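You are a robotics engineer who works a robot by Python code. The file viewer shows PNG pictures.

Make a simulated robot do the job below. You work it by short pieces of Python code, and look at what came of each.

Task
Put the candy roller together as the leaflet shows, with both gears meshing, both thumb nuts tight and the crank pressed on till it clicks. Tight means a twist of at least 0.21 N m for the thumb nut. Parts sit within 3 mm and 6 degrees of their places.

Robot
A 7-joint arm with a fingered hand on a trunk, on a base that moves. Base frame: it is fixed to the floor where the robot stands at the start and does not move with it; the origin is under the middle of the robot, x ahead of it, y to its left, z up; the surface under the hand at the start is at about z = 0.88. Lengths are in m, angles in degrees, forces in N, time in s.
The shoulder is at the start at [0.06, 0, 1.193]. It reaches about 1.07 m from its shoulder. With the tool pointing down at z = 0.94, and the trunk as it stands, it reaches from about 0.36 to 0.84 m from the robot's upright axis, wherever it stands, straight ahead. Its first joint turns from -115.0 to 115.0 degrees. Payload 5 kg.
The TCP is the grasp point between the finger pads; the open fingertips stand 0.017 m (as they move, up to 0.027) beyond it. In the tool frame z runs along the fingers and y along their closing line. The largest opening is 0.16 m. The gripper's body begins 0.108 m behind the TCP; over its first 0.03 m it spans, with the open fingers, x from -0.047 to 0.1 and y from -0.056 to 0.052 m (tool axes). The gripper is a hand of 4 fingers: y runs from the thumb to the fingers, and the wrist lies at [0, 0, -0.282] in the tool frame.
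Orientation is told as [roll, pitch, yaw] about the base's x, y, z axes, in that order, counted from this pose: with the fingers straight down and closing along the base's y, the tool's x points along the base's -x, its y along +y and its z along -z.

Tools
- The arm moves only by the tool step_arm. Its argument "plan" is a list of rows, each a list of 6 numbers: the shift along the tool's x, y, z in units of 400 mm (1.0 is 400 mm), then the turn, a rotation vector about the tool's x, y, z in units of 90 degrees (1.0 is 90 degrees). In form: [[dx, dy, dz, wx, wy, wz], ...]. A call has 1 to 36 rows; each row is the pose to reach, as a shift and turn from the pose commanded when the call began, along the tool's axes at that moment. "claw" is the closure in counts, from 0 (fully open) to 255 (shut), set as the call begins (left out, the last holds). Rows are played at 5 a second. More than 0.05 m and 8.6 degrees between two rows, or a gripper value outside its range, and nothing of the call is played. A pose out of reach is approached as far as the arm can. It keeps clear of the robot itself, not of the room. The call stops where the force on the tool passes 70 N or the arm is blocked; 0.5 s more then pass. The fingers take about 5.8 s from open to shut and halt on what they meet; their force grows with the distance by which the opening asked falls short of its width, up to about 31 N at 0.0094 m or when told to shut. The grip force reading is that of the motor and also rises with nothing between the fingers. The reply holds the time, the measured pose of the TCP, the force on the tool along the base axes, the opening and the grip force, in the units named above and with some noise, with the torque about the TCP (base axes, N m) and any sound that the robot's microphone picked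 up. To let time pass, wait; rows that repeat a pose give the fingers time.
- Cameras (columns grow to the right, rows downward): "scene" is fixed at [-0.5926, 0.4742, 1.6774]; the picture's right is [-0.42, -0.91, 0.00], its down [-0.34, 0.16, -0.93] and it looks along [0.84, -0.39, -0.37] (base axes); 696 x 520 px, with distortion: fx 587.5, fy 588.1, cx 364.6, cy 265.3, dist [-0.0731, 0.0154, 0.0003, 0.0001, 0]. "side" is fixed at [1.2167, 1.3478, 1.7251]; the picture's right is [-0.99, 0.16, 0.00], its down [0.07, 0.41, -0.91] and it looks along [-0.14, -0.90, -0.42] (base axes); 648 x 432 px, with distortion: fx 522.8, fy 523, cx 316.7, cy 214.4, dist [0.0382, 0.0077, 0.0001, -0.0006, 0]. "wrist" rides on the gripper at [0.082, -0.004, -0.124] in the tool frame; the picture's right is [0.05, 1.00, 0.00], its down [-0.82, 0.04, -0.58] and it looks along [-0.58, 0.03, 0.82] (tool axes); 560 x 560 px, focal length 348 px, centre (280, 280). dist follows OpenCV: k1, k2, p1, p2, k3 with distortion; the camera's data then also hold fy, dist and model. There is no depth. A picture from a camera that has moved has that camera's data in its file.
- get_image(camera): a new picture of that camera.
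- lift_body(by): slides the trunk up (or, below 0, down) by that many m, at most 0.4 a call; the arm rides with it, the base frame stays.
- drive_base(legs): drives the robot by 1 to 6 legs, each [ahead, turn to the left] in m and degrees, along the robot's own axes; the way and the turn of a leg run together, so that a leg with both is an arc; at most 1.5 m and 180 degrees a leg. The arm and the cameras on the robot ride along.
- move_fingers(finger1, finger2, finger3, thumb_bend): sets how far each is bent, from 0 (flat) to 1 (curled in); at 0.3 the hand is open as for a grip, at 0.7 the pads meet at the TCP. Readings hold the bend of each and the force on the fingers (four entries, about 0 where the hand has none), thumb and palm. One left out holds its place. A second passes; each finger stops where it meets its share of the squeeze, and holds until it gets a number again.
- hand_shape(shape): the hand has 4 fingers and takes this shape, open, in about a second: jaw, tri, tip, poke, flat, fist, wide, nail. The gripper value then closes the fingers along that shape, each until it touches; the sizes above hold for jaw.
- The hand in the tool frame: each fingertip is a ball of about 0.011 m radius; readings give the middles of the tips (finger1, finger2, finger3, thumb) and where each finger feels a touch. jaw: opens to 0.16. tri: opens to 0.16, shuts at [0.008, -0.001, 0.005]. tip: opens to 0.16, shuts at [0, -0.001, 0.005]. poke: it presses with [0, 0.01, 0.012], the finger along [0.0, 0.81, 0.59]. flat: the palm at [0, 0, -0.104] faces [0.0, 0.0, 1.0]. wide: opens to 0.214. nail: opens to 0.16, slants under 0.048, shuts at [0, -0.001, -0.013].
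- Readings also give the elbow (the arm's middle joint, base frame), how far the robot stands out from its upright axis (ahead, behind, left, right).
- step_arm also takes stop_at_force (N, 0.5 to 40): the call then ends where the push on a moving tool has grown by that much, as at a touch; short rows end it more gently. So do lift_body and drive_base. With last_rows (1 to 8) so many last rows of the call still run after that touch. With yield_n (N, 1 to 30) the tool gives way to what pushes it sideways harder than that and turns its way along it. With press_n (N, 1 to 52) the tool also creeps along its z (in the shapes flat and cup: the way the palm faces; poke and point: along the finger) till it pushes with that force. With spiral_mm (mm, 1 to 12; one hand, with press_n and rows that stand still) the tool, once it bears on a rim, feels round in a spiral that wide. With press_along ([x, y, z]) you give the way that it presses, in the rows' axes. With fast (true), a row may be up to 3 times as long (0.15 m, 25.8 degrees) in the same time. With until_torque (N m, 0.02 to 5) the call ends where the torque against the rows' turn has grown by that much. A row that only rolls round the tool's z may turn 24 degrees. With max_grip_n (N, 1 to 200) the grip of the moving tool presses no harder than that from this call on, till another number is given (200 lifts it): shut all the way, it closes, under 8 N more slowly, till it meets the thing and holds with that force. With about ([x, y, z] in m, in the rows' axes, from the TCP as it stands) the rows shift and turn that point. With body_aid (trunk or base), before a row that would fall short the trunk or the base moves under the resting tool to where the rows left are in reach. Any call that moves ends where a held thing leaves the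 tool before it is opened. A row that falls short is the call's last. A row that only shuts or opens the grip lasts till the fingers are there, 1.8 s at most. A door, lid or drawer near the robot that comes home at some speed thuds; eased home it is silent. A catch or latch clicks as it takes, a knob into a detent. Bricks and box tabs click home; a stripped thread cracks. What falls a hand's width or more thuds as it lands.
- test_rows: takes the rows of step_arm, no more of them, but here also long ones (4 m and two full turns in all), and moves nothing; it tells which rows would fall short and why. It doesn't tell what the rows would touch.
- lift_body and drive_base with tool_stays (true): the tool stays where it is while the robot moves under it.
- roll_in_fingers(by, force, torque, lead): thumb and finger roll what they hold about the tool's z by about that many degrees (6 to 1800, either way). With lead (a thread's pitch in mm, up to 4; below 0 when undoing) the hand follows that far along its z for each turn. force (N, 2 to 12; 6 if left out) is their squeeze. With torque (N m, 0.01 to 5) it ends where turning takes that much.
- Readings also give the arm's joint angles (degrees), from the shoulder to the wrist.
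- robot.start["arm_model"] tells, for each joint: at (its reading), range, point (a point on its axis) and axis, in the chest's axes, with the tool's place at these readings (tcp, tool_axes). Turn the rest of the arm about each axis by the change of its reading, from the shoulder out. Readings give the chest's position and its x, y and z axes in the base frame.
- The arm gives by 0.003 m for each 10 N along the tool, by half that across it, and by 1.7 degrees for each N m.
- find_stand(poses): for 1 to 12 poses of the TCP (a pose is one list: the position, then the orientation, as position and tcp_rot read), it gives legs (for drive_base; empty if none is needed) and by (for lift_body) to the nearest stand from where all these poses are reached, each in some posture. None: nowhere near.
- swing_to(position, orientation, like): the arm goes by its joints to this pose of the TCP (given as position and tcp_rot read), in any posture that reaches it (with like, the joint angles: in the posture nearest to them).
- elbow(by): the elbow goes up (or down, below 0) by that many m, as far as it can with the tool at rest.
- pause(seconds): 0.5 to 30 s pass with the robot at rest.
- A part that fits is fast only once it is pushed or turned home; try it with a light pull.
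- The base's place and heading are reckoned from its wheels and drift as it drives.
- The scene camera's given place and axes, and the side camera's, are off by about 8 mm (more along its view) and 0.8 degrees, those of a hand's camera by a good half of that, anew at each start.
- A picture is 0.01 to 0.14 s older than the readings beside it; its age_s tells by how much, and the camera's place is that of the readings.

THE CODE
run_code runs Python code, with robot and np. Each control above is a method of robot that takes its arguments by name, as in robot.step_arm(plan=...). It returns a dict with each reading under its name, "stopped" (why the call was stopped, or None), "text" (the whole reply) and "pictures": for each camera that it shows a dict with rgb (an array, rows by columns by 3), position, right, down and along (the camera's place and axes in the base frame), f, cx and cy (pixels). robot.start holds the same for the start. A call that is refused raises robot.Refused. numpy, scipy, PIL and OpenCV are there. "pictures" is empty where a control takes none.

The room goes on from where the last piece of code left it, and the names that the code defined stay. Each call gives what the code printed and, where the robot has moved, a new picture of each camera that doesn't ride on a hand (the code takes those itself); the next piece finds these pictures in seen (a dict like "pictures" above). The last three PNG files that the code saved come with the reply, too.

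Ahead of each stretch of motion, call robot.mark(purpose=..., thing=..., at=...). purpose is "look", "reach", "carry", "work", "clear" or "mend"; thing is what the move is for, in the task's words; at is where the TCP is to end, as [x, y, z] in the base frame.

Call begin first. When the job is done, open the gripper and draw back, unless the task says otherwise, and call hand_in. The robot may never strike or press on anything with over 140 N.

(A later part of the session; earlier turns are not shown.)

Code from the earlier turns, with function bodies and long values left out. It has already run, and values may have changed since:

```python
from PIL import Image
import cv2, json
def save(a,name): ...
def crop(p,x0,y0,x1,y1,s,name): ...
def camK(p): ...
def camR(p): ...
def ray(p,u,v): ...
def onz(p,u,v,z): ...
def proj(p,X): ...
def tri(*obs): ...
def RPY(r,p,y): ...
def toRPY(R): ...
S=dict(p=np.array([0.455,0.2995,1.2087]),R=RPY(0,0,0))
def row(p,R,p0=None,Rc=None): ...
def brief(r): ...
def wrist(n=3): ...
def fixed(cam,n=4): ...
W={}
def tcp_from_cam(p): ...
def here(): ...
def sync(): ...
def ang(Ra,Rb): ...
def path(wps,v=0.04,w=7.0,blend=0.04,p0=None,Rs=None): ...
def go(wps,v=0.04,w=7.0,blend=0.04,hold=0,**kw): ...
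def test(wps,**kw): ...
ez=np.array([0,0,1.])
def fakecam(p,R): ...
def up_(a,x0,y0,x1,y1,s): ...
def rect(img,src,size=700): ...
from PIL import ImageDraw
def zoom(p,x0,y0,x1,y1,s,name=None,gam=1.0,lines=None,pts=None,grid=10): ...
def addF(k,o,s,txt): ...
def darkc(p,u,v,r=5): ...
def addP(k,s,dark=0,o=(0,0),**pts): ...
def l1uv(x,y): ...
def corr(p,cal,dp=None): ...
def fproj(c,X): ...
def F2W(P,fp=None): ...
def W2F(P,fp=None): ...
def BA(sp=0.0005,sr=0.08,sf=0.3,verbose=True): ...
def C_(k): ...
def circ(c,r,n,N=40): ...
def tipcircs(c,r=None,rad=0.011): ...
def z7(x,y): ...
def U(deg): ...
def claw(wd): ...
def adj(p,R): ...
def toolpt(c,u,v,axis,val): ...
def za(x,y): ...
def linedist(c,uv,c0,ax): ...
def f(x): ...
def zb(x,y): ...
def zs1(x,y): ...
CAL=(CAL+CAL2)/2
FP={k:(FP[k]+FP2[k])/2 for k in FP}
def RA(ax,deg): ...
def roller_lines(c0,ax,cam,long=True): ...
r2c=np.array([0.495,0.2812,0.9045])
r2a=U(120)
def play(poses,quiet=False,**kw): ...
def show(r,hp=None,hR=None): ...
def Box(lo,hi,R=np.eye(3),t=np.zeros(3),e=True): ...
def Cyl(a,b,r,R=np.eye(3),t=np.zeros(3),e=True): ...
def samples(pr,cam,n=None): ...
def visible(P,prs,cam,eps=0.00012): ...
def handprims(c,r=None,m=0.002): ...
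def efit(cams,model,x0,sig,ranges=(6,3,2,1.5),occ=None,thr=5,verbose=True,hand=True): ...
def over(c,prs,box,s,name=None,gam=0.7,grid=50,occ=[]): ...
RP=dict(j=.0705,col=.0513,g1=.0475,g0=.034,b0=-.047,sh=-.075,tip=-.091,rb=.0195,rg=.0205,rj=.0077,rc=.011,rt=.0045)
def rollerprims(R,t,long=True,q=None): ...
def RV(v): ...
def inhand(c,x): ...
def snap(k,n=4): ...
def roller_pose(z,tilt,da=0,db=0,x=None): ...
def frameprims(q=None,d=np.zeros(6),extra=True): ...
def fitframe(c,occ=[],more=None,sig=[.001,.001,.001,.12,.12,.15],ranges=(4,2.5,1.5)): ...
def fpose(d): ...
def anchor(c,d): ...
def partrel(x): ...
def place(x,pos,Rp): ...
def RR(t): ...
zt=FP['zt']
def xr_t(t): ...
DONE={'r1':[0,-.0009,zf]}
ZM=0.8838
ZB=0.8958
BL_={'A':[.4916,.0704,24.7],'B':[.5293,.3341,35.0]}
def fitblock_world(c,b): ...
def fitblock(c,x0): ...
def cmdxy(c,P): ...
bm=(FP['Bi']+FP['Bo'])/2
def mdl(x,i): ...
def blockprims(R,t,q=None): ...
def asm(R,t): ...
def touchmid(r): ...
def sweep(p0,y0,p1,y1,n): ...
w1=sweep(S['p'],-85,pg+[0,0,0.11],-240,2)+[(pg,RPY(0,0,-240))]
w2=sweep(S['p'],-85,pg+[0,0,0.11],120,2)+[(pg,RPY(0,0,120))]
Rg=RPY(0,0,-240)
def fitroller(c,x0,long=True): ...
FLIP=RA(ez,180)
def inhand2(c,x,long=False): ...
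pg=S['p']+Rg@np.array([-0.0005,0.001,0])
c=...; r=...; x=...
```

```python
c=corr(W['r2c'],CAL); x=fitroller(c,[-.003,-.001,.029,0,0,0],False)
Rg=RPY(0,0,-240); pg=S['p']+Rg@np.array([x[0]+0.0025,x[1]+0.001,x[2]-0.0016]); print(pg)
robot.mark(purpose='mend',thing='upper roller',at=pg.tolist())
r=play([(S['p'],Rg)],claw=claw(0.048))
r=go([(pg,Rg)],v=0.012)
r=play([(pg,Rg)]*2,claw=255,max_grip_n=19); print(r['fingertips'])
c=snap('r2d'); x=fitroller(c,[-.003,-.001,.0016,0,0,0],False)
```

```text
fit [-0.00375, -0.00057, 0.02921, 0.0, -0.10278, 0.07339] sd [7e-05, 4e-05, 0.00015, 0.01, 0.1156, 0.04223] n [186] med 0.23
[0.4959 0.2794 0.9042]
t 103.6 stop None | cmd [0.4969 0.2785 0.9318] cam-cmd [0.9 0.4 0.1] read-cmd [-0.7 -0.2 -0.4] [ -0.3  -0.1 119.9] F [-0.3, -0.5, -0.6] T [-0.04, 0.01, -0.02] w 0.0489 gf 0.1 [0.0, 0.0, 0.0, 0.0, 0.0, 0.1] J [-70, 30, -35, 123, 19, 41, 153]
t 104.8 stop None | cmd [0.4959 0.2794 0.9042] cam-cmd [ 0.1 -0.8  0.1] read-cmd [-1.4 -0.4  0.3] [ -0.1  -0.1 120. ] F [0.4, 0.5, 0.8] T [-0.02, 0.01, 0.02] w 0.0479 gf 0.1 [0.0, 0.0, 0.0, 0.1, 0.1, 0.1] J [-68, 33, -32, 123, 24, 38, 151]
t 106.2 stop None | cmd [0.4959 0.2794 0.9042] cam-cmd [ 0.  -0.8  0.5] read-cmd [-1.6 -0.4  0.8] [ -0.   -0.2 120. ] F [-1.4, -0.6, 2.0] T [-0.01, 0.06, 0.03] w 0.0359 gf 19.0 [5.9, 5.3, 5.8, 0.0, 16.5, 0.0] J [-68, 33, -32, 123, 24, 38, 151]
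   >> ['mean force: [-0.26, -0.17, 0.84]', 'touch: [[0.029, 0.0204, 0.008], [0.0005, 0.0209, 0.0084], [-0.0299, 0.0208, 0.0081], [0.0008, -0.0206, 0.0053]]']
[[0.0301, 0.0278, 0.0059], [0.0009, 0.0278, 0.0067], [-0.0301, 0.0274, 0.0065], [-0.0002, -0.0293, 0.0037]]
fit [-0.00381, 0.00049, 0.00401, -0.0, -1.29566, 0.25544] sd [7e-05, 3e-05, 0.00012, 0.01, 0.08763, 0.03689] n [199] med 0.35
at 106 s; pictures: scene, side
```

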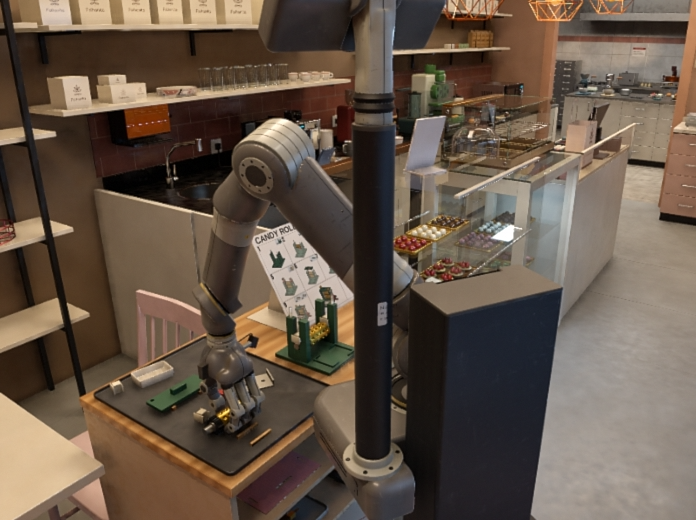

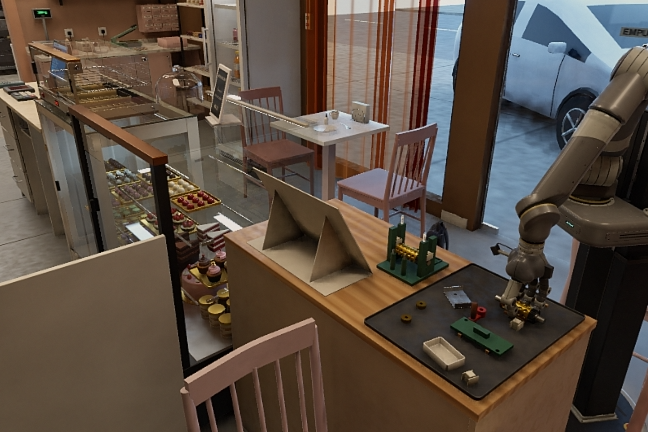

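```python
ks=[('r1b',True,[.0033,-.0002,.0023,0,0,-.75]),('r1m',True,[.0039,-.002,-.001,0,-.2,-.3]),('r1f',True,[.0174,-.0007,.0434,0,0,.2]),('r2a',False,[-.0045,.0002,.052,0,0,0]),('r2b',False,[-.003,-.001,0,0,0,0]),('r2c',False,[-.0037,-.0006,.029,0,0,0]),('r2d',False,[-.003,.0005,.002,0,0,0.2])]
cams=[corr(W[k[0]],CAL) for k in ks]; rk=['j','col','g1','g0','b0','rg','rj','rc']
def mdl(x,i):
    q=dict(RP); q.update(zip(rk,x[:8])); return rollerprims(*inhand2(cams[i],x[8+6*i:14+6*i],ks[i][1]),ks[i][1],q)
X=efit(cams,mdl,[RP[k] for k in rk]+sum([k[2] for k in ks],[]),[.0005]*8+[.002,.002,.002,.01,.05,1]*len(ks),ranges=(4,2.5,1.5,1.2),verbose=False)
print(dict(zip(rk,X[:8].round(4).tolist()))); print(X[8:].reshape(-1,6))
_=over(cams[-1],mdl(X,6),(170,50,410,400),2.8,'a.png')
```

```text
{'j': 0.0691, 'col': 0.0492, 'g1': 0.0464, 'g0': 0.0327, 'b0': -0.0464, 'rg': 0.02, 'rj': 0.0079, 'rc': 0.0104}
[[ 0.0047 -0.0003  0.0011 -0.     -0.025  -0.7226]
 [ 0.0054 -0.0021 -0.0024 -0.     -0.2476 -0.2624]
 [ 0.0185 -0.0009  0.0416  0.     -0.0098  0.0039]
 [-0.0028 -0.0001  0.0477  0.      0.3569 -0.1801]
 [-0.0015 -0.0013 -0.0026  0.      0.2207 -0.2608]
 [-0.0021 -0.0008  0.0257  0.      0.2736 -0.1918]
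 [-0.0006  0.0001 -0.0012  0.      0.3715 -0.1577]]
at 106 s; pictures: a.png
```

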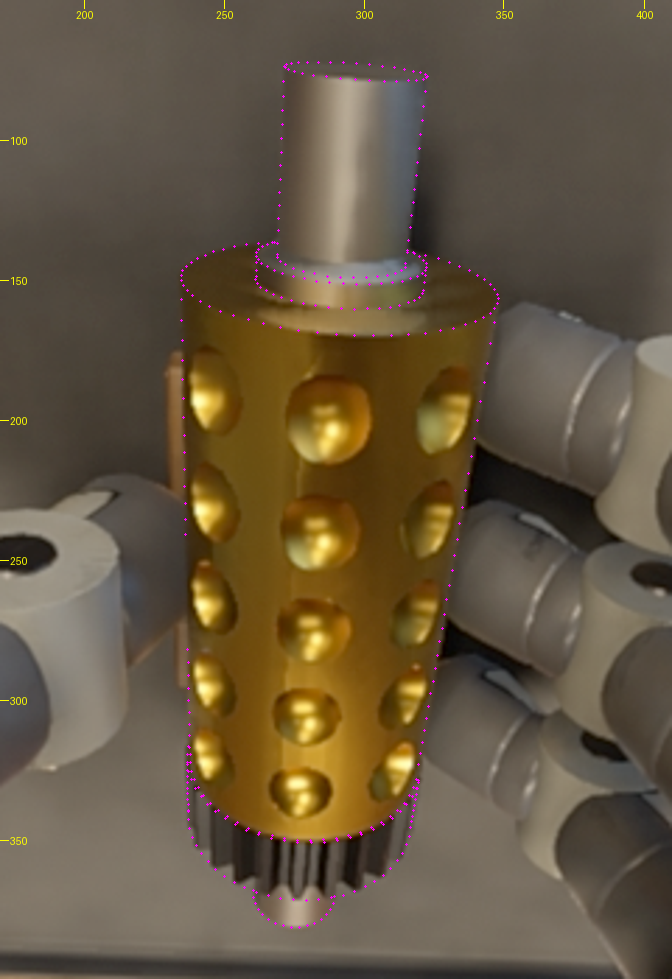

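```python
RP.update({k:float(v)*1.0215 for k,v in zip(rk,X[:8])}); RP['rb']=.0199; RP['rj']=.008; DONE['r1'][1]=-0.0005
x0=fitroller(cams[-1],[-.0024,0,.0015,0,0.2,0],False)
robot.mark(purpose='carry',thing='upper roller',at=F2W([0,0,0.973]).tolist())
r=play([(pg+[0,0,z],Rg) for z in [.001,.003,.005,.008,.012,.016,.019,.02]])
c=snap('r2e'); x=fitroller(c,x0,False)
```

```text
fit [-0.00229, 0.00018, 0.00143, 0.0, 0.42411, -0.1442] sd [4e-05, 3e-05, 8e-05, 0.01, 0.06857, 0.03194] n [270] med 0.17
t 108.1 stop None | cmd [0.4959 0.2794 0.9242] cam-cmd [ 0.8  1.4 -0. ] read-cmd [-0.6  0.6  0.2] [ -0.2  -0.  119.9] F [-0.2, 1.0, -10.2] T [0.01, 0.01, -0.04] w 0.0351 gf 18.6 [5.8, 5.0, 5.1, 0.0, 15.5, 0.0] J [-70, 31, -35, 123, 20, 40, 152]
   >> ['touch: [[0.0298, 0.0195, 0.0042], [0.0006, 0.0192, 0.0049], [-0.0299, 0.0197, 0.0045], [0.0004, -0.0206, 0.0017]]']
fit [-0.00233, 5e-05, 0.00185, 0.0, 0.81099, -0.20068] sd [4e-05, 3e-05, 8e-05, 0.01, 0.06699, 0.03351] n [279] med 0.2
at 108 s; pictures: scene, side
```

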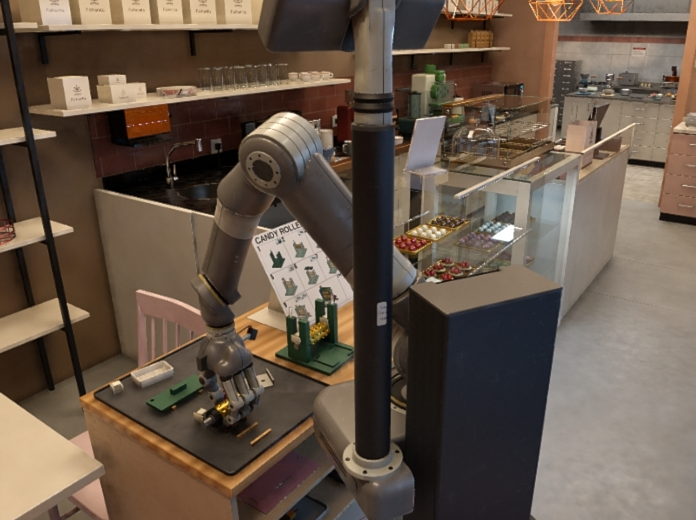

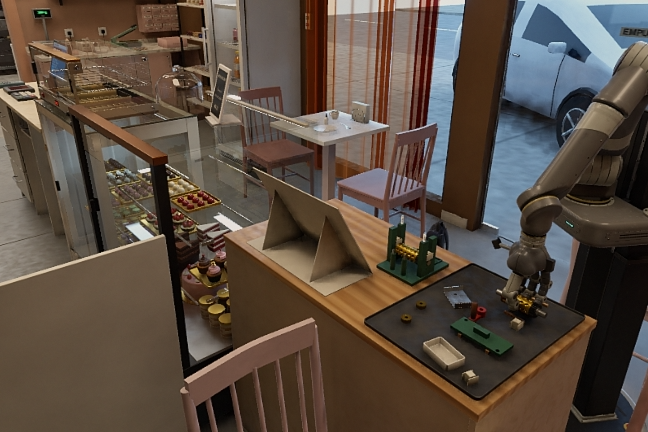

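```python
xr=x.copy()
r=go([(S['p']+[0.002,-0.004,0.035],S['R'])],v=0.011)
c=snap('r2f'); x=fitroller(c,xr,False)
Rh=RPY(0,0,FP['th']+90)@RV(x[3:6]).T; ph=F2W([0,0,zt+0.028])-Rh@x[:3]
if r['stopped'] is None and abs(x[2]-xr[2])<0.0003 and abs(x[4]-xr[4])<0.6:
    wps=[(F2W([-0.03,0.26,1.04]),Rh),(F2W([-0.012,0.15,1.078]),Rh),(ph+[0,0,0.04],Rh),(ph,Rh)]
    r=go(wps,v=0.016,blend=0.02)
    c=snap('r2g'); x=fitroller(c,x,False)
    d=fitframe(c,rollerprims(*inhand2(c,x),False),more=asm); anchor(c,d); pp,Rp=partrel(x); print(pp,Rp[:,0])
    _=over(c,frameprims(FP,d)+asm(*fpose(d))+rollerprims(*inhand2(c,x),False),(150,10,520,400),2.8,'a.png')
```

```text
t 109.7 stop None | cmd [0.4979 0.2754 0.9592] cam-cmd [ 0.4 -0.1  0.5] read-cmd [-0.6  0.2 -0.3] [ -0.1   0.  119.9] F [0.2, 0.9, -10.5] T [-0.03, -0.03, -0.04] w 0.0351 gf 19.1 [5.7, 4.9, 5.2, 0.1, 15.6, 0.1] J [-72, 26, -38, 123, 15, 45, 154]
   >> ['touch: [[0.0296, 0.0197, 0.0039], [0.0001, 0.0197, 0.0052], [-0.0304, 0.0203, 0.0056], [0.0002, -0.0198, 0.0025]]']
fit [-0.00237, 9e-05, 0.0019, 0.0, 0.78936, -0.28597] sd [4e-05, 3e-05, 8e-05, 0.01, 0.05977, 0.03503] n [278] med 0.19
t 116.6 stop None | cmd [0.7066 0.002  1.0396] cam-cmd [ 0.3  0.5 -0.6] read-cmd [-0.7 -0.8 -0.6] [ -0.1  -0.9 121.5] F [0.0, 0.5, -9.9] T [-0.02, 0.01, 0.0] w 0.0351 gf 19.1 [5.9, 5.0, 5.1, 0.0, 15.5, 0.0] J [-32, 34, -43, 99, 8, 69, 109]
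   >> ['touch: [[0.0298, 0.0206, 0.0033], [-0.0001, 0.0202, 0.0052], [-0.0295, 0.0206, 0.0055], [-0.0005, -0.0198, 0.0016]]']
fit [-0.00239, 1e-05, 0.00194, 0.0, 0.73385, -0.27057] sd [3e-05, 3e-05, 7e-05, 0.01, 0.05807, 0.03089] n [294] med 0.21
fit [0.00108, 0.00049, -0.00059, 0.28736, -0.03043, 0.02634] sd [3e-05, 2e-05, 8e-05, 0.01819, 0.02166, 0.01897] n [867] med 0.32
[-0.0004  0.0006  1.0376] [-0.0008 -1.      0.0015]
at 117 s; pictures: scene, side, a.png
```

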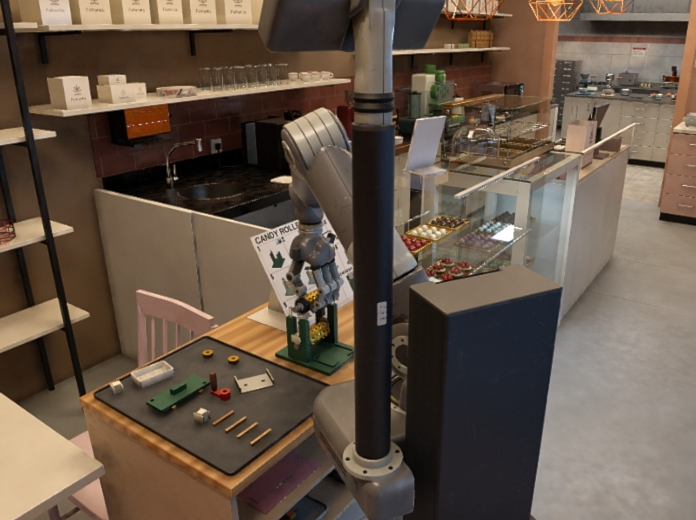

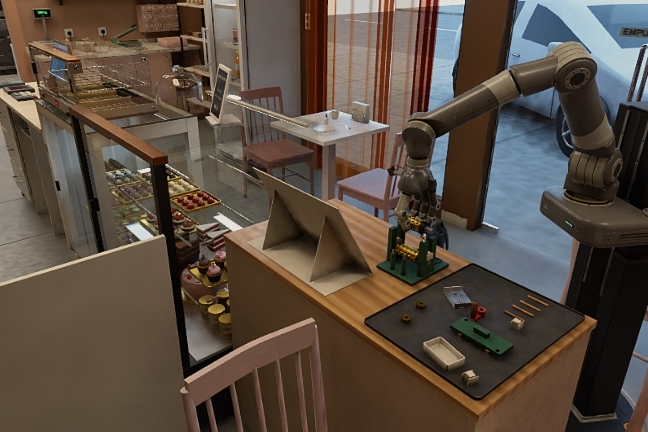

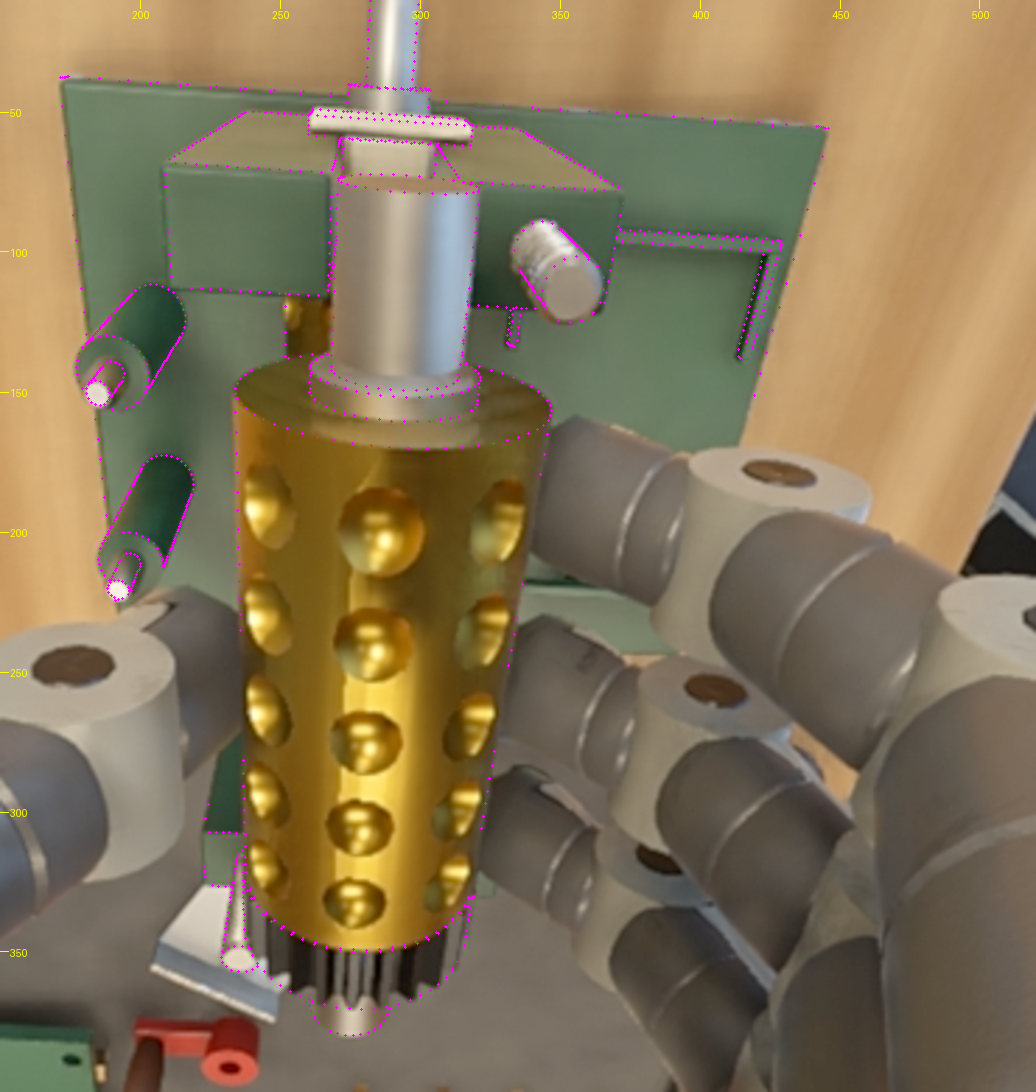

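```python
def unwrap(c,c0,bdir,adir,up,r,b0=0.015,b1=0.053,T=75):
    th=np.radians(np.linspace(-T,T,1201)); b=np.linspace(b1,b0,260)
    P=c0+b[:,None,None]*bdir+r*(np.sin(th)[None,:,None]*adir+np.cos(th)[None,:,None]*up)
    q=fproj(c,P.reshape(-1,3)).reshape(len(b),len(th),2).astype(np.float32)-0.5
    im=cv2.remap((255*(c['rgb']/255.)**.55).astype(np.uint8),q[...,0],q[...,1],cv2.INTER_CUBIC)
    im=Image.fromarray(im); dr=ImageDraw.Draw(im)
    for t in range(-70,71,10): u=(t+T)/2/T*1200; dr.line([(u,0),(u,10)],fill=(255,255,0)); dr.text((u-6,10),str(t),fill=(255,255,0))
    return np.array(im)
xr=x.copy(); cg=c; dg=d
ims=[]
c1=corr(W['r1m'],CAL); x1=fitroller(c1,[.0037,-.002,0,0,0,-.3]); R_,t_=inhand(c1,x1); ims.append(unwrap(c1,t_,R_[:,0],R_[:,1],-R_[:,2],.0204))
R_,t_=inhand2(cg,xr); ims.append(unwrap(cg,t_,R_[:,0],R_[:,1],-R_[:,2],.0204))
for k in ['r1p','A5','g1']:
    c1=corr(W[k],CAL); Rf,tf=fpose(fitframe(c1)); ims.append(unwrap(c1,tf+Rf@np.array(DONE['r1']),Rf[:,1],Rf[:,0],Rf[:,2],.0204))
save(np.vstack(ims),'a.png')
```

```text
fit [0.00381, -0.00198, 4e-05, -0.0, -0.38634, -0.26616] sd [4e-05, 2e-05, 8e-05, 0.01, 0.06693, 0.02546] n [286] med 0.34
fit [0.00024, -0.00046, -0.00022, 0.14246, 0.05909, 0.05411] sd [4e-05, 2e-05, 8e-05, 0.01758, 0.02551, 0.01697] n [1129] med 0.27
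fit [0.00056, -0.00103, -0.00043, -0.02683, -0.28859, -0.09831] sd [5e-05, 4e-05, 7e-05, 0.02948, 0.03821, 0.02496] n [763] med 0.51
fit [0.00011, 0.00041, 0.00074, -0.06141, 0.02551, 0.04604] sd [3e-05, 4e-05, 7e-05, 0.02197, 0.02099, 0.01917] n [1321] med 0.26
at 117 s; pictures: a.png
```

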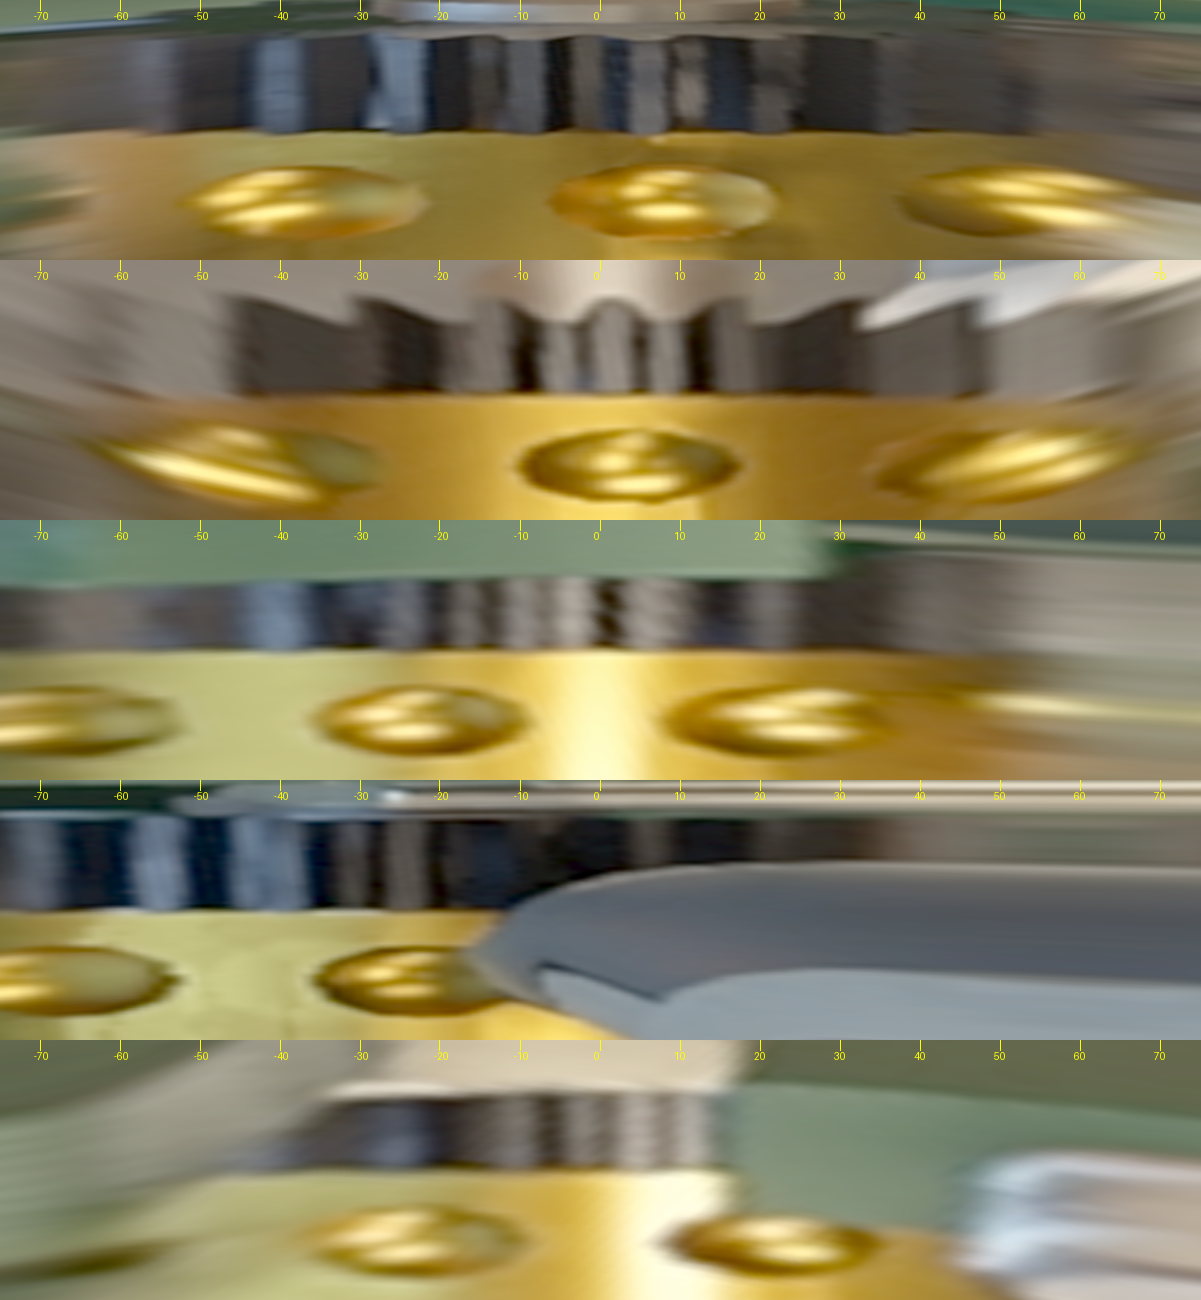

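```python
anchor(cg,dg); zf=FP['zs']+0.008; zu=zf+0.040; xr[4]=0.6
zs_=list(zt+np.array([.021,.016,.012,.009,.006,.003,0,-.004,-.009,-.014,-.019,-.024,-.028]))+[zu+.004,zu+.0015,zu-.0005,zu-.002]
r=play([place(xr,[0,0,z],RPY(0,0,90)) for z in zs_],stop_at_force=8)
c=snap('r2h'); x=fitroller(c,xr,False); d=fitframe(c,rollerprims(*inhand2(c,x),False),more=asm); anchor(c,d); pp,Rp=partrel(x); print(pp,Rp[:,0],zu)
_=over(c,frameprims(FP,d)+asm(*fpose(d))+rollerprims(*inhand2(c,x),False),(100,10,520,480),2,'a.png')
```

```text
t 120.3 stop None | cmd [0.7072 0.0018 0.974 ] cam-cmd [ 0.8 -0.3  2.3] read-cmd [ 0.4 -0.9  2.9] [ -0.1  -0.8 121.5] F [-0.4, 0.9, -4.4] T [0.0, 0.0, 0.01] w 0.0351 gf 19.1 [5.7, 5.1, 5.3, 0.1, 15.8, 0.0] J [-30, 39, -40, 101, 15, 61, 108]
   >> ['touch: [[0.0303, 0.0201, 0.0032], [0.0002, 0.0203, 0.0037], [-0.0299, 0.0197, 0.0044], [-0.0006, -0.0201, 0.0024]]']
fit [-0.00258, 0.00032, 0.00184, 0.0, 0.69729, -0.62656] sd [4e-05, 3e-05, 8e-05, 0.01, 0.07226, 0.0351] n [230] med 0.23
fit [0.00065, -0.0003, -0.0005, -0.20156, -0.32461, 0.04855] sd [2e-05, 2e-05, 4e-05, 0.01609, 0.01705, 0.01683] n [645] med 0.39
[ 0.0002 -0.0003  0.975 ] [ 0.0062 -1.     -0.0074] 0.9740878490030928
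at 120 s; pictures: scene, side, a.png
```

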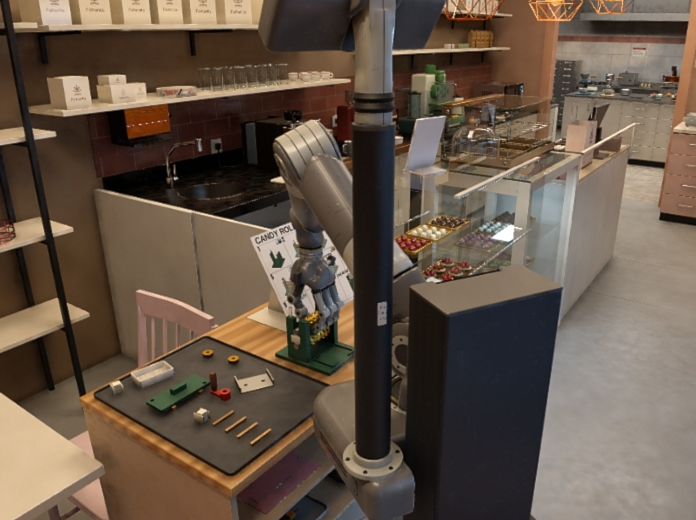

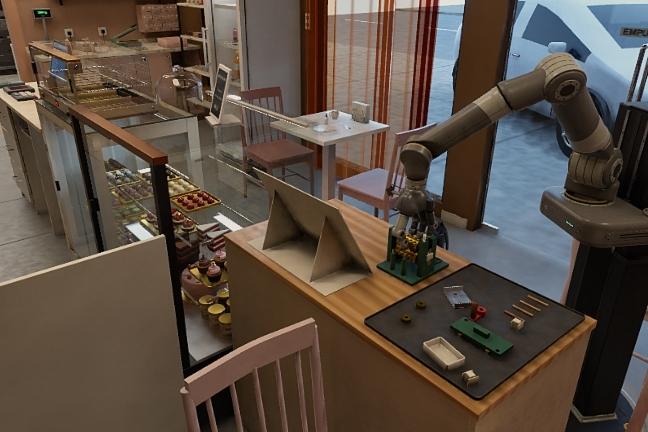

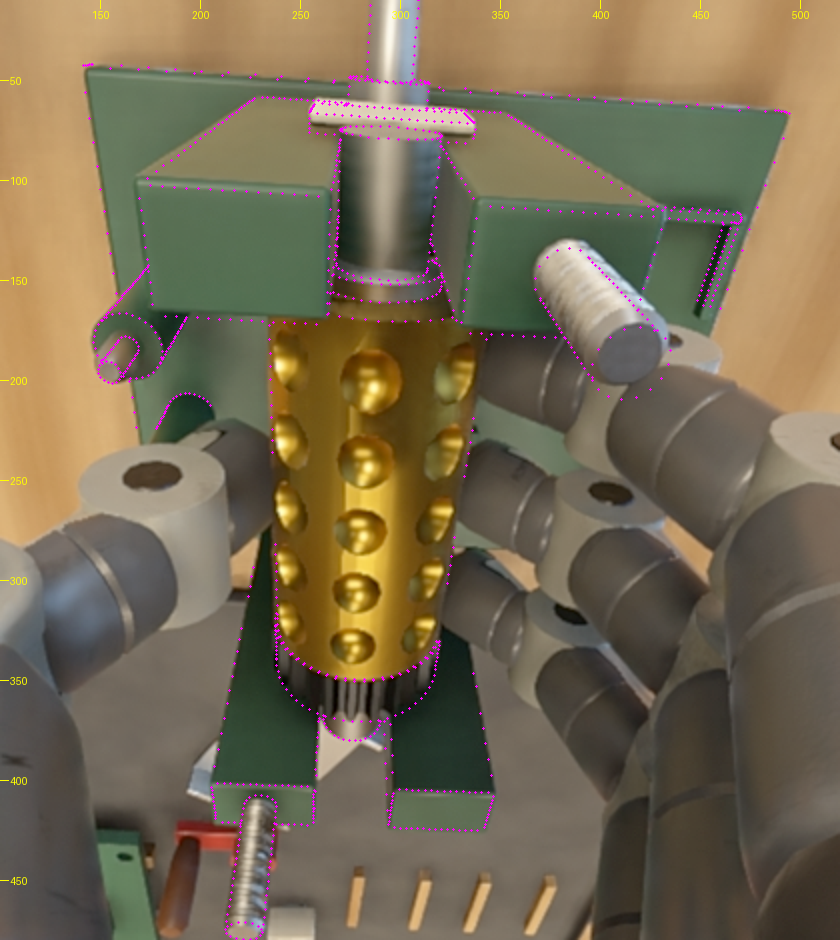

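```python
robot.mark(purpose='clear',thing='upper roller',at=(S['p']*[1,1,0]+[0,0,1.075]).tolist())
r=play([(S['p'],S['R'])],claw=claw(0.052))
c=snap('r2i'); x=fitroller(c,x,False); d=fitframe(c,rollerprims(*inhand2(c,x),False),ranges=(8,6,4,2.5,1.5)); anchor(c,d); pp,Rp=partrel(x); print(pp,Rp[:,0],zu)
DONE['r2']=[0,-0.0003,zu]; DONE['r1'][2]=zf
cs0=C_('s0'); cs1=C_('s1')
xC=efit([cs0,cs1],lambda x,i:blockprims(RA(ez,x[2]),np.r_[x[:2],ZB]+x[3+3*i:6+3*i]),[.728,.499,20]+[0]*6,[.005,.005,10]+[.0007]*6,ranges=(6,4,3,2,1.5),verbose=False); print(xC[:3])
_=over(cs1,blockprims(RA(ez,xC[2]),np.r_[xC[:2],ZB]),(255,135,435,305),7,'a.png',grid=10)
```

```text
t 122.3 stop None | cmd [0.7072 0.0018 0.974 ] cam-cmd [ 1.  -0.1  2.4] read-cmd [ 0.7 -0.8  2.9] [ -0.1  -0.8 121.5] F [0.0, 0.0, 0.3] T [0.0, -0.03, 0.01] w 0.0514 gf 0.0 [0.1, 0.0, 0.0, 0.0, 0.0, 0.0] J [-30, 39, -40, 101, 15, 61, 108]
   >> ['mean force: [-0.66, 0.06, -1.18]']
fit [-0.00258, 0.00053, 0.00217, 0.0, 0.8189, -0.59959] sd [4e-05, 3e-05, 8e-05, 0.01, 0.07452, 0.02949] n [265] med 0.28
fit [0.00112, -0.00109, -0.0002, 0.23754, -0.04313, 0.06895] sd [2e-05, 1e-05, 4e-05, 0.01377, 0.01625, 0.01532] n [669] med 0.33
[0.0004 0.0004 0.9745] [ 0.0053 -1.      0.0026] 0.9740878490030928
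[ 0.7304  0.5015 14.6043]
at 122 s; pictures: scene, side, a.png
```

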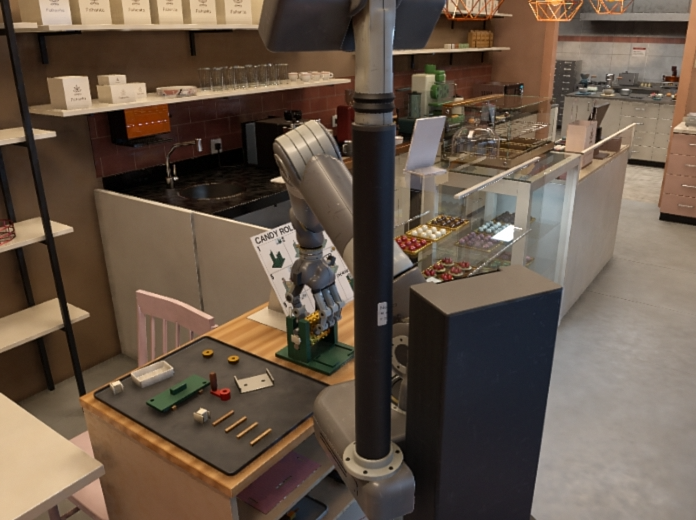

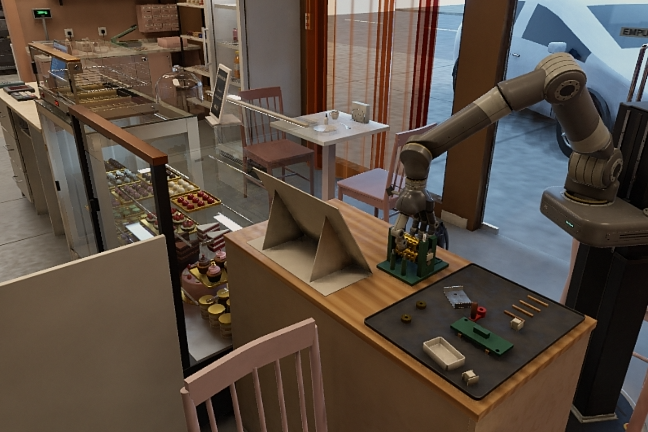

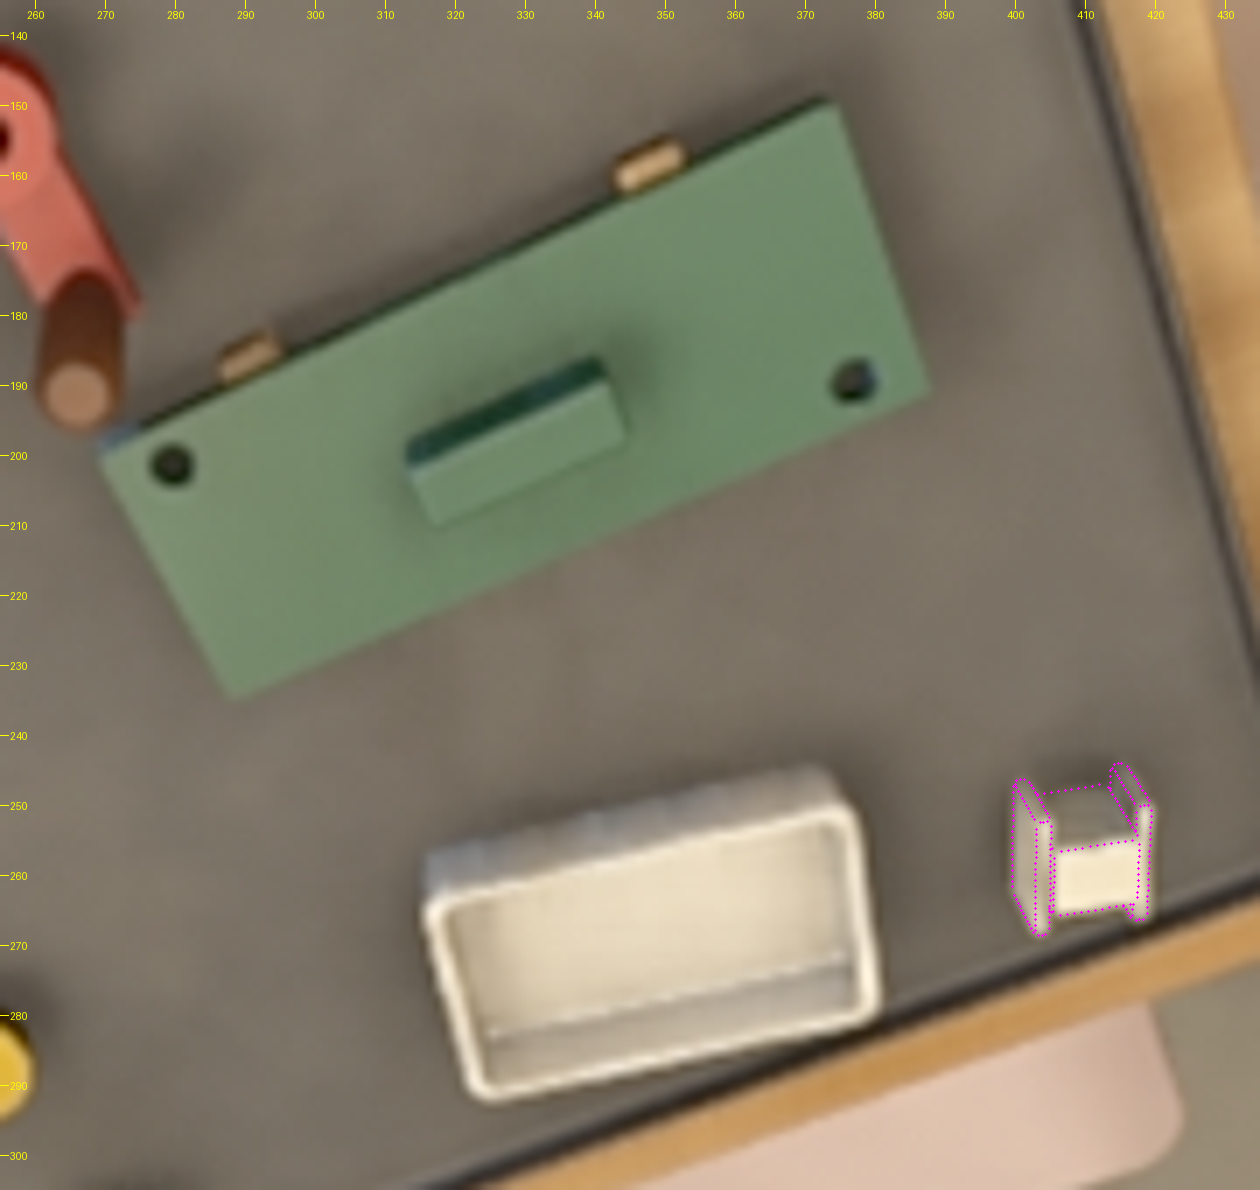

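```python
def zz(x,y): return (255+x/7,135+y/7)
Q=np.array([onz(cs1,*zz(*q),0.904) for q in [(420,908),(855,798),(885,1020),(477,1108)]]); print(Q)
TP=dict(ha=.028,hb=.045,h=.02,w=.003)
def trayprims(R,t,q=None):
    q=q or TP; a,b,h,w=q['ha'],q['hb'],q['h'],q['w']
    return [Box([s*(a-w),-b+w,0],[s*a,b-w,h],R,t) for s in(1,-1)]+[Box([-a+w,s*(b-w),0],[a-w,s*b,h],R,t) for s in(1,-1)]+[Box([-a+w,-b+w,0],[a-w,b-w,.003],R,t,False)]
v=Q[1]-Q[0]+Q[2]-Q[3]
xT=efit([cs0,cs1],lambda x,i:trayprims(RA(ez,x[2]),np.r_[x[:2],ZM]+x[6+3*i:9+3*i],dict(ha=x[3],hb=x[4],h=x[5],w=.003)),[*Q.mean(0)[:2],np.degrees(np.arctan2(v[1],v[0]))-90,.028,.045,.02]+[0]*6,[.003,.003,3,.002,.002,.002]+[.0005]*6,ranges=(3,2,1.5,1),verbose=False); print(xT[:6])
Rt=RA(ez,xC[2]); print('tray corners rel block C',[(Rt.T@(np.r_[xT[:2],0]+RA(ez,xT[2])@[sa*xT[3],sb*xT[4],0]-np.r_[xC[:2],0]))[:2].round(3) for sa in(1,-1) for sb in(1,-1)])
Q=np.array([onz(cs1,*zz(*q),0.902) for q in [(97,455),(838,103),(933,392),(232,700)]]); print(Q)
GP=dict(ha=.029,hb=.069,h=.006,ra=.006,rb=.018,rh=.014,hr=.0045,sa=.021,sb=.06)
def plateprims(R,t,q=None):
    q=q or GP
    L=[Box([-q['ha'],-q['hb'],-q['h']],[q['ha'],q['hb'],0],R,t),Box([-q['ra'],-q['rb'],0],[q['ra'],q['rb'],q['rh']],R,t)]
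    for s in(1,-1): h=Cyl([s*q['sa'],s*q['sb'],0],[s*q['sa'],s*q['sb'],0.00002],q['hr'],R,t); h['ghost']=True; L.append(h)
    return L
v=Q[1]-Q[0]+Q[2]-Q[3]; gk=['ha','hb','h','ra','rb','rh','hr']; cams=[cs0,cs1,C_('f3'),corr(W['r1e'],CAL),corr(W['r2g'],CAL)]
xG=efit(cams,lambda x,i:plateprims(RA(ez,x[3]),x[:3]+x[11+3*i:14+3*i],{**GP,**dict(zip(gk,x[4:11]))}),[*Q.mean(0),np.degrees(np.arctan2(v[1],v[0]))-90]+[GP[k] for k in gk]+[0]*15,[.003,.003,.003,3]+[.002]*7+[.0006]*15,ranges=(4,3,2,1.5,1),verbose=False); print(xG[:11])
_=over(cs1,plateprims(RA(ez,xG[3]),xG[:3],{**GP,**dict(zip(gk,xG[4:11]))})+trayprims(RA(ez,xT[2]),np.r_[xT[:2],ZM],dict(ha=xT[3],hb=xT[4],h=xT[5],w=.003)),(255,135,435,305),4,'a.png',grid=0)
```

```text
[[0.7483 0.3623 0.904 ]
 [0.7161 0.4481 0.904 ]
 [0.7712 0.4672 0.904 ]
 [0.8009 0.3814 0.904 ]]
[ 0.7623  0.4155 19.0126  0.0305  0.0458  0.0157]
tray corners rel block C [array([ 0.036, -0.043]), array([ 0.043, -0.135]), array([-0.025, -0.048]), array([-0.018, -0.139])]
[[0.652  0.2898 0.902 ]
 [0.58   0.4149 0.902 ]
 [0.6303 0.4438 0.902 ]
 [0.7023 0.319  0.902 ]]
[ 0.6415  0.3669  0.9017 30.1394  0.0292  0.0722  0.      0.0062  0.0189  0.0141  0.0045]
at 122 s; pictures: a.png
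```

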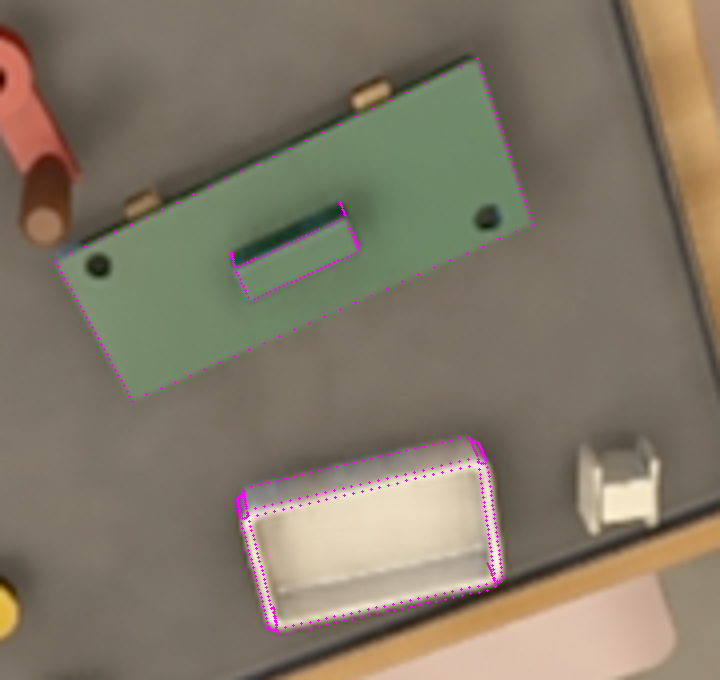

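```python
BL_['C']=list(xC[:3]); b=BL_['B']; pg=np.array([b[0],b[1],0.906]); Rg=RPY(0,0,b[2])
p0=S['p'].copy()
r=go([([p0[0],p0[1],1.07],S['R']),([0.675,0.06,1.085],RPY(0,0,-200))],v=0.03,w=8,blend=0.012)
robot.mark(purpose='reach',thing='bearing block',at=pg.tolist())
r=robot.hand_shape(shape='tip'); S['r']=r
wps=[(np.array([0.615,0.16,1.085]),RPY(0,0,-110)),(pg+[0.008,-0.012,0.105],RPY(0,0,15)),(pg+[0,0,0.045],Rg)]
print(test(wps,v=0.025,w=8.4))
r=go(wps,v=0.025,w=8.4,blend=0.015,claw=claw(0.036))
c=snap('B1'); x=fitblock_world(c,b); _=over(c,blockprims(RA(ez,x[2]),np.r_[x[:2],x[3]]),(60,100,460,480),2.4,'a.png')
```

```text
t 125.4 stop None | cmd [0.675 0.06  1.085] cam-cmd [-0.1  1.  -0.4] read-cmd [ 0.4 -0.3 -1.3] [ -0.2   0.  160.1] F [0.4, -0.8, 0.5] T [0.02, 0.02, 0.0] w 0.0517 gf 0.0 [0.1, 0.1, 0.1, 0.0, 0.1, 0.0] J [-36, 24, -36, 102, -3, 70, 84]
would fall short: row 23, 24, 25, 28 (row 23: joint 6, 7 at its end (1 is at the shoulder); short by 0.002 m and 15.0 degrees; another posture of the arm reaches the last pose; with body_aid the robot looks for a place from which the rows are in reach)
fingertips at the last pose, as now bent (base frame): [[0.437, 0.412, 0.959], [0.478, 0.406, 0.944], [0.484, 0.449, 0.962], [0.581, 0.26, 0.945]]
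t 132.8 stop None | cmd [0.5293 0.3341 0.951 ] cam-cmd [-0.5  0.3  0.4] read-cmd [-0.7 -0.1 -0.6] [ 0.2  0.1 34.8] F [0.4, 0.4, 0.0] T [-0.01, -0.02, 0.0] w 0.0352 gf 0.1 [0.0, 0.1, 0.1, 0.1, 0.1, 0.1] J [-30, 30, 14, 112, -23, 46, -87]
fit [0.52966, 0.33491, 35.35588, 0.89585] sd [0.0001, 8e-05, 0.15521, 0.00028] n [194] med 0.22
at 133 s; pictures: scene, side, a.png
```

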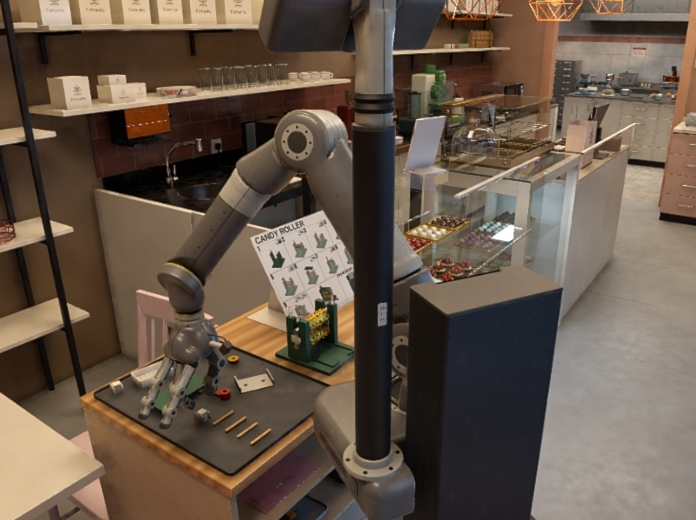

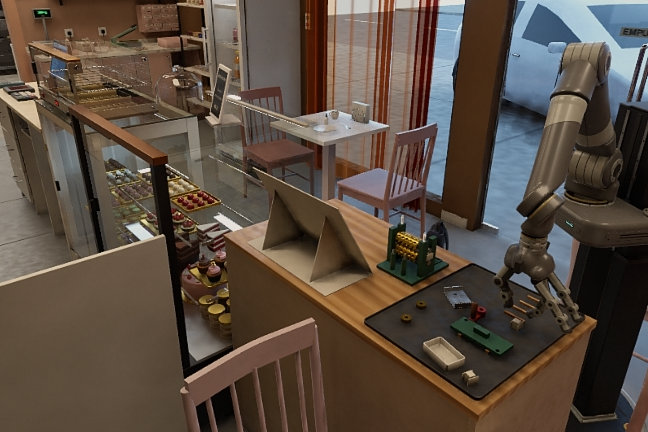

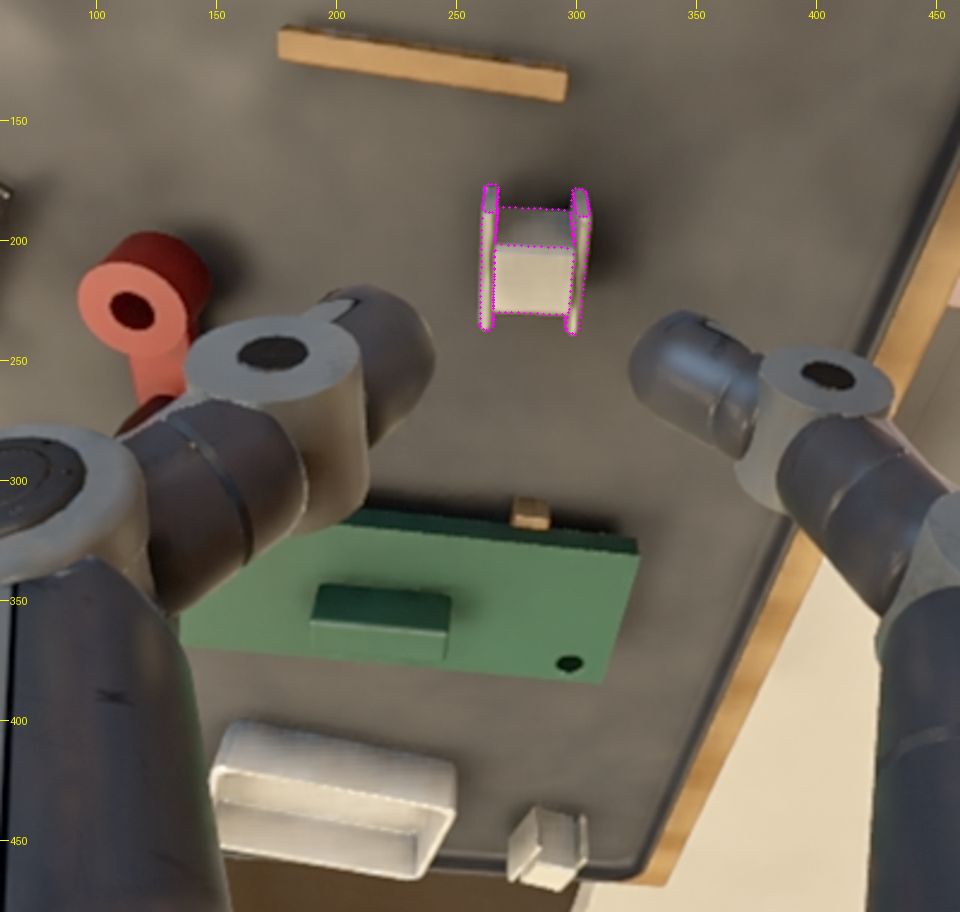

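```python
def pick_block(c,x,yaw,zc=0.9058):
    Rg=RPY(1,0,yaw); pg=cmdxy(c,np.r_[x[:2],0.9055]); pg[2]=zc; pg+=Rg@np.array([0,0.0005,0])
    r=go([(pg,Rg)],v=0.016); r=play([(pg,Rg)],claw=255,max_grip_n=9)
    c=snap('tmp'); xb=fitblock(c,[0.0005,touchmid(r)[1],.0095,1,0,0]); return r,xb
def over_slot(k,xb,sgn):
    c=snap(k); xb=fitblock(c,[xb[0],touchmid(S['r'])[1],*xb[2:]])
    d=fitframe(c,blockprims(*inhand(c,xb)),more=asm,ranges=(6,4,2.5,1.5)); anchor(c,d); pp,Rp=partrel(xb); print(pp-[0,sgn*bm,zt],toRPY(Rp))
    _=over(c,frameprims(FP,d)+asm(*fpose(d))+blockprims(*inhand(c,xb)),(100,80,380,340),3.2,'a.png'); return c,d,xb
r,xb=pick_block(c,x,x[2]); zup=zu+0.020
if r['finger_force']>6:
    Rh=RPY(1.2,0,FP['th']); ph=F2W([0,bm,zt+0.021])-Rh@xb[:3]
    robot.mark(purpose='carry',thing='bearing block',at=(F2W([0,bm,zup+0.021])).tolist())
    r=go([(S['p']+[0,0,0.06],S['R']),(F2W([-0.012,bm+0.05,1.062]),Rh),(ph+[0,0,0.02],Rh),(ph,Rh)],v=0.028,blend=0.015)
    c,d,xb=over_slot('B3',xb,1)
```

```text
t 134.2 stop None | cmd [0.5299 0.335  0.9058] cam-cmd [ 0.6 -2.2  0.6] read-cmd [-1.1 -0.8 -1. ] [ 0.8  0.  35.4] F [-0.1, 0.4, 0.1] T [0.03, -0.03, 0.01] w 0.0352 gf 0.1 [0.0, 0.1, 0.1, 0.1, 0.0, 0.0] J [-30, 35, 14, 112, -23, 40, -84]
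t 135.7 stop None | cmd [0.5299 0.335  0.9058] cam-cmd [ 0.8 -2.1  0.6] read-cmd [-1.  -0.7 -1. ] [ 0.8 -0.  35.4] F [0.6, 0.4, -0.1] T [-0.02, -0.01, -0.02] w 0.0188 gf 9.1 [0.0, 7.6, 0.0, 0.1, 7.7, 0.1] J [-30, 35, 14, 112, -23, 40, -84]
   >> ['mean force: [0.08, -0.03, 0.09]', 'touch: [-, [-0.0004, 0.0115, 0.006], -, [0.0, -0.0115, 0.0043]]']
fit [0.0001, 0.00058, 0.00936, 1.4298, -0.39988, 0.12599] sd [0.00014, 3e-05, 0.00024, 0.23935, 0.20961, 0.13722] n [153] med 0.16
t 139.5 stop None | cmd [0.6741 0.0545 1.0401] cam-cmd [-0.1 -1.2 -1.2] read-cmd [-1.2 -0.3 -0.9] [ 1.3  0.2 31.8] F [0.2, -0.1, -0.2] T [0.0, -0.02, 0.0] w 0.0189 gf 8.9 [0.1, 8.2, 0.0, 0.0, 8.0, 0.1] J [2, 24, 9, 104, -20, 62, -131]
   >> ['touch: [-, [0.0005, 0.0116, 0.0058], -, [0.0003, -0.0101, 0.0041]]']
fit [-0.00013, 0.00071, 0.00995, 1.37634, 0.20408, -0.26838] sd [0.00016, 3e-05, 0.00028, 0.23705, 0.26139, 0.14906] n [152] med 0.2
fit [0.0003, -0.00091, -0.00047, -0.23215, -0.08759, -0.30804] sd [4e-05, 2e-05, 6e-05, 0.024, 0.02689, 0.02539] n [1067] med 0.4
[-0.0006  0.      0.0199] [0.148  0.3403 0.6447]
at 140 s; pictures: scene, side, a.png
```

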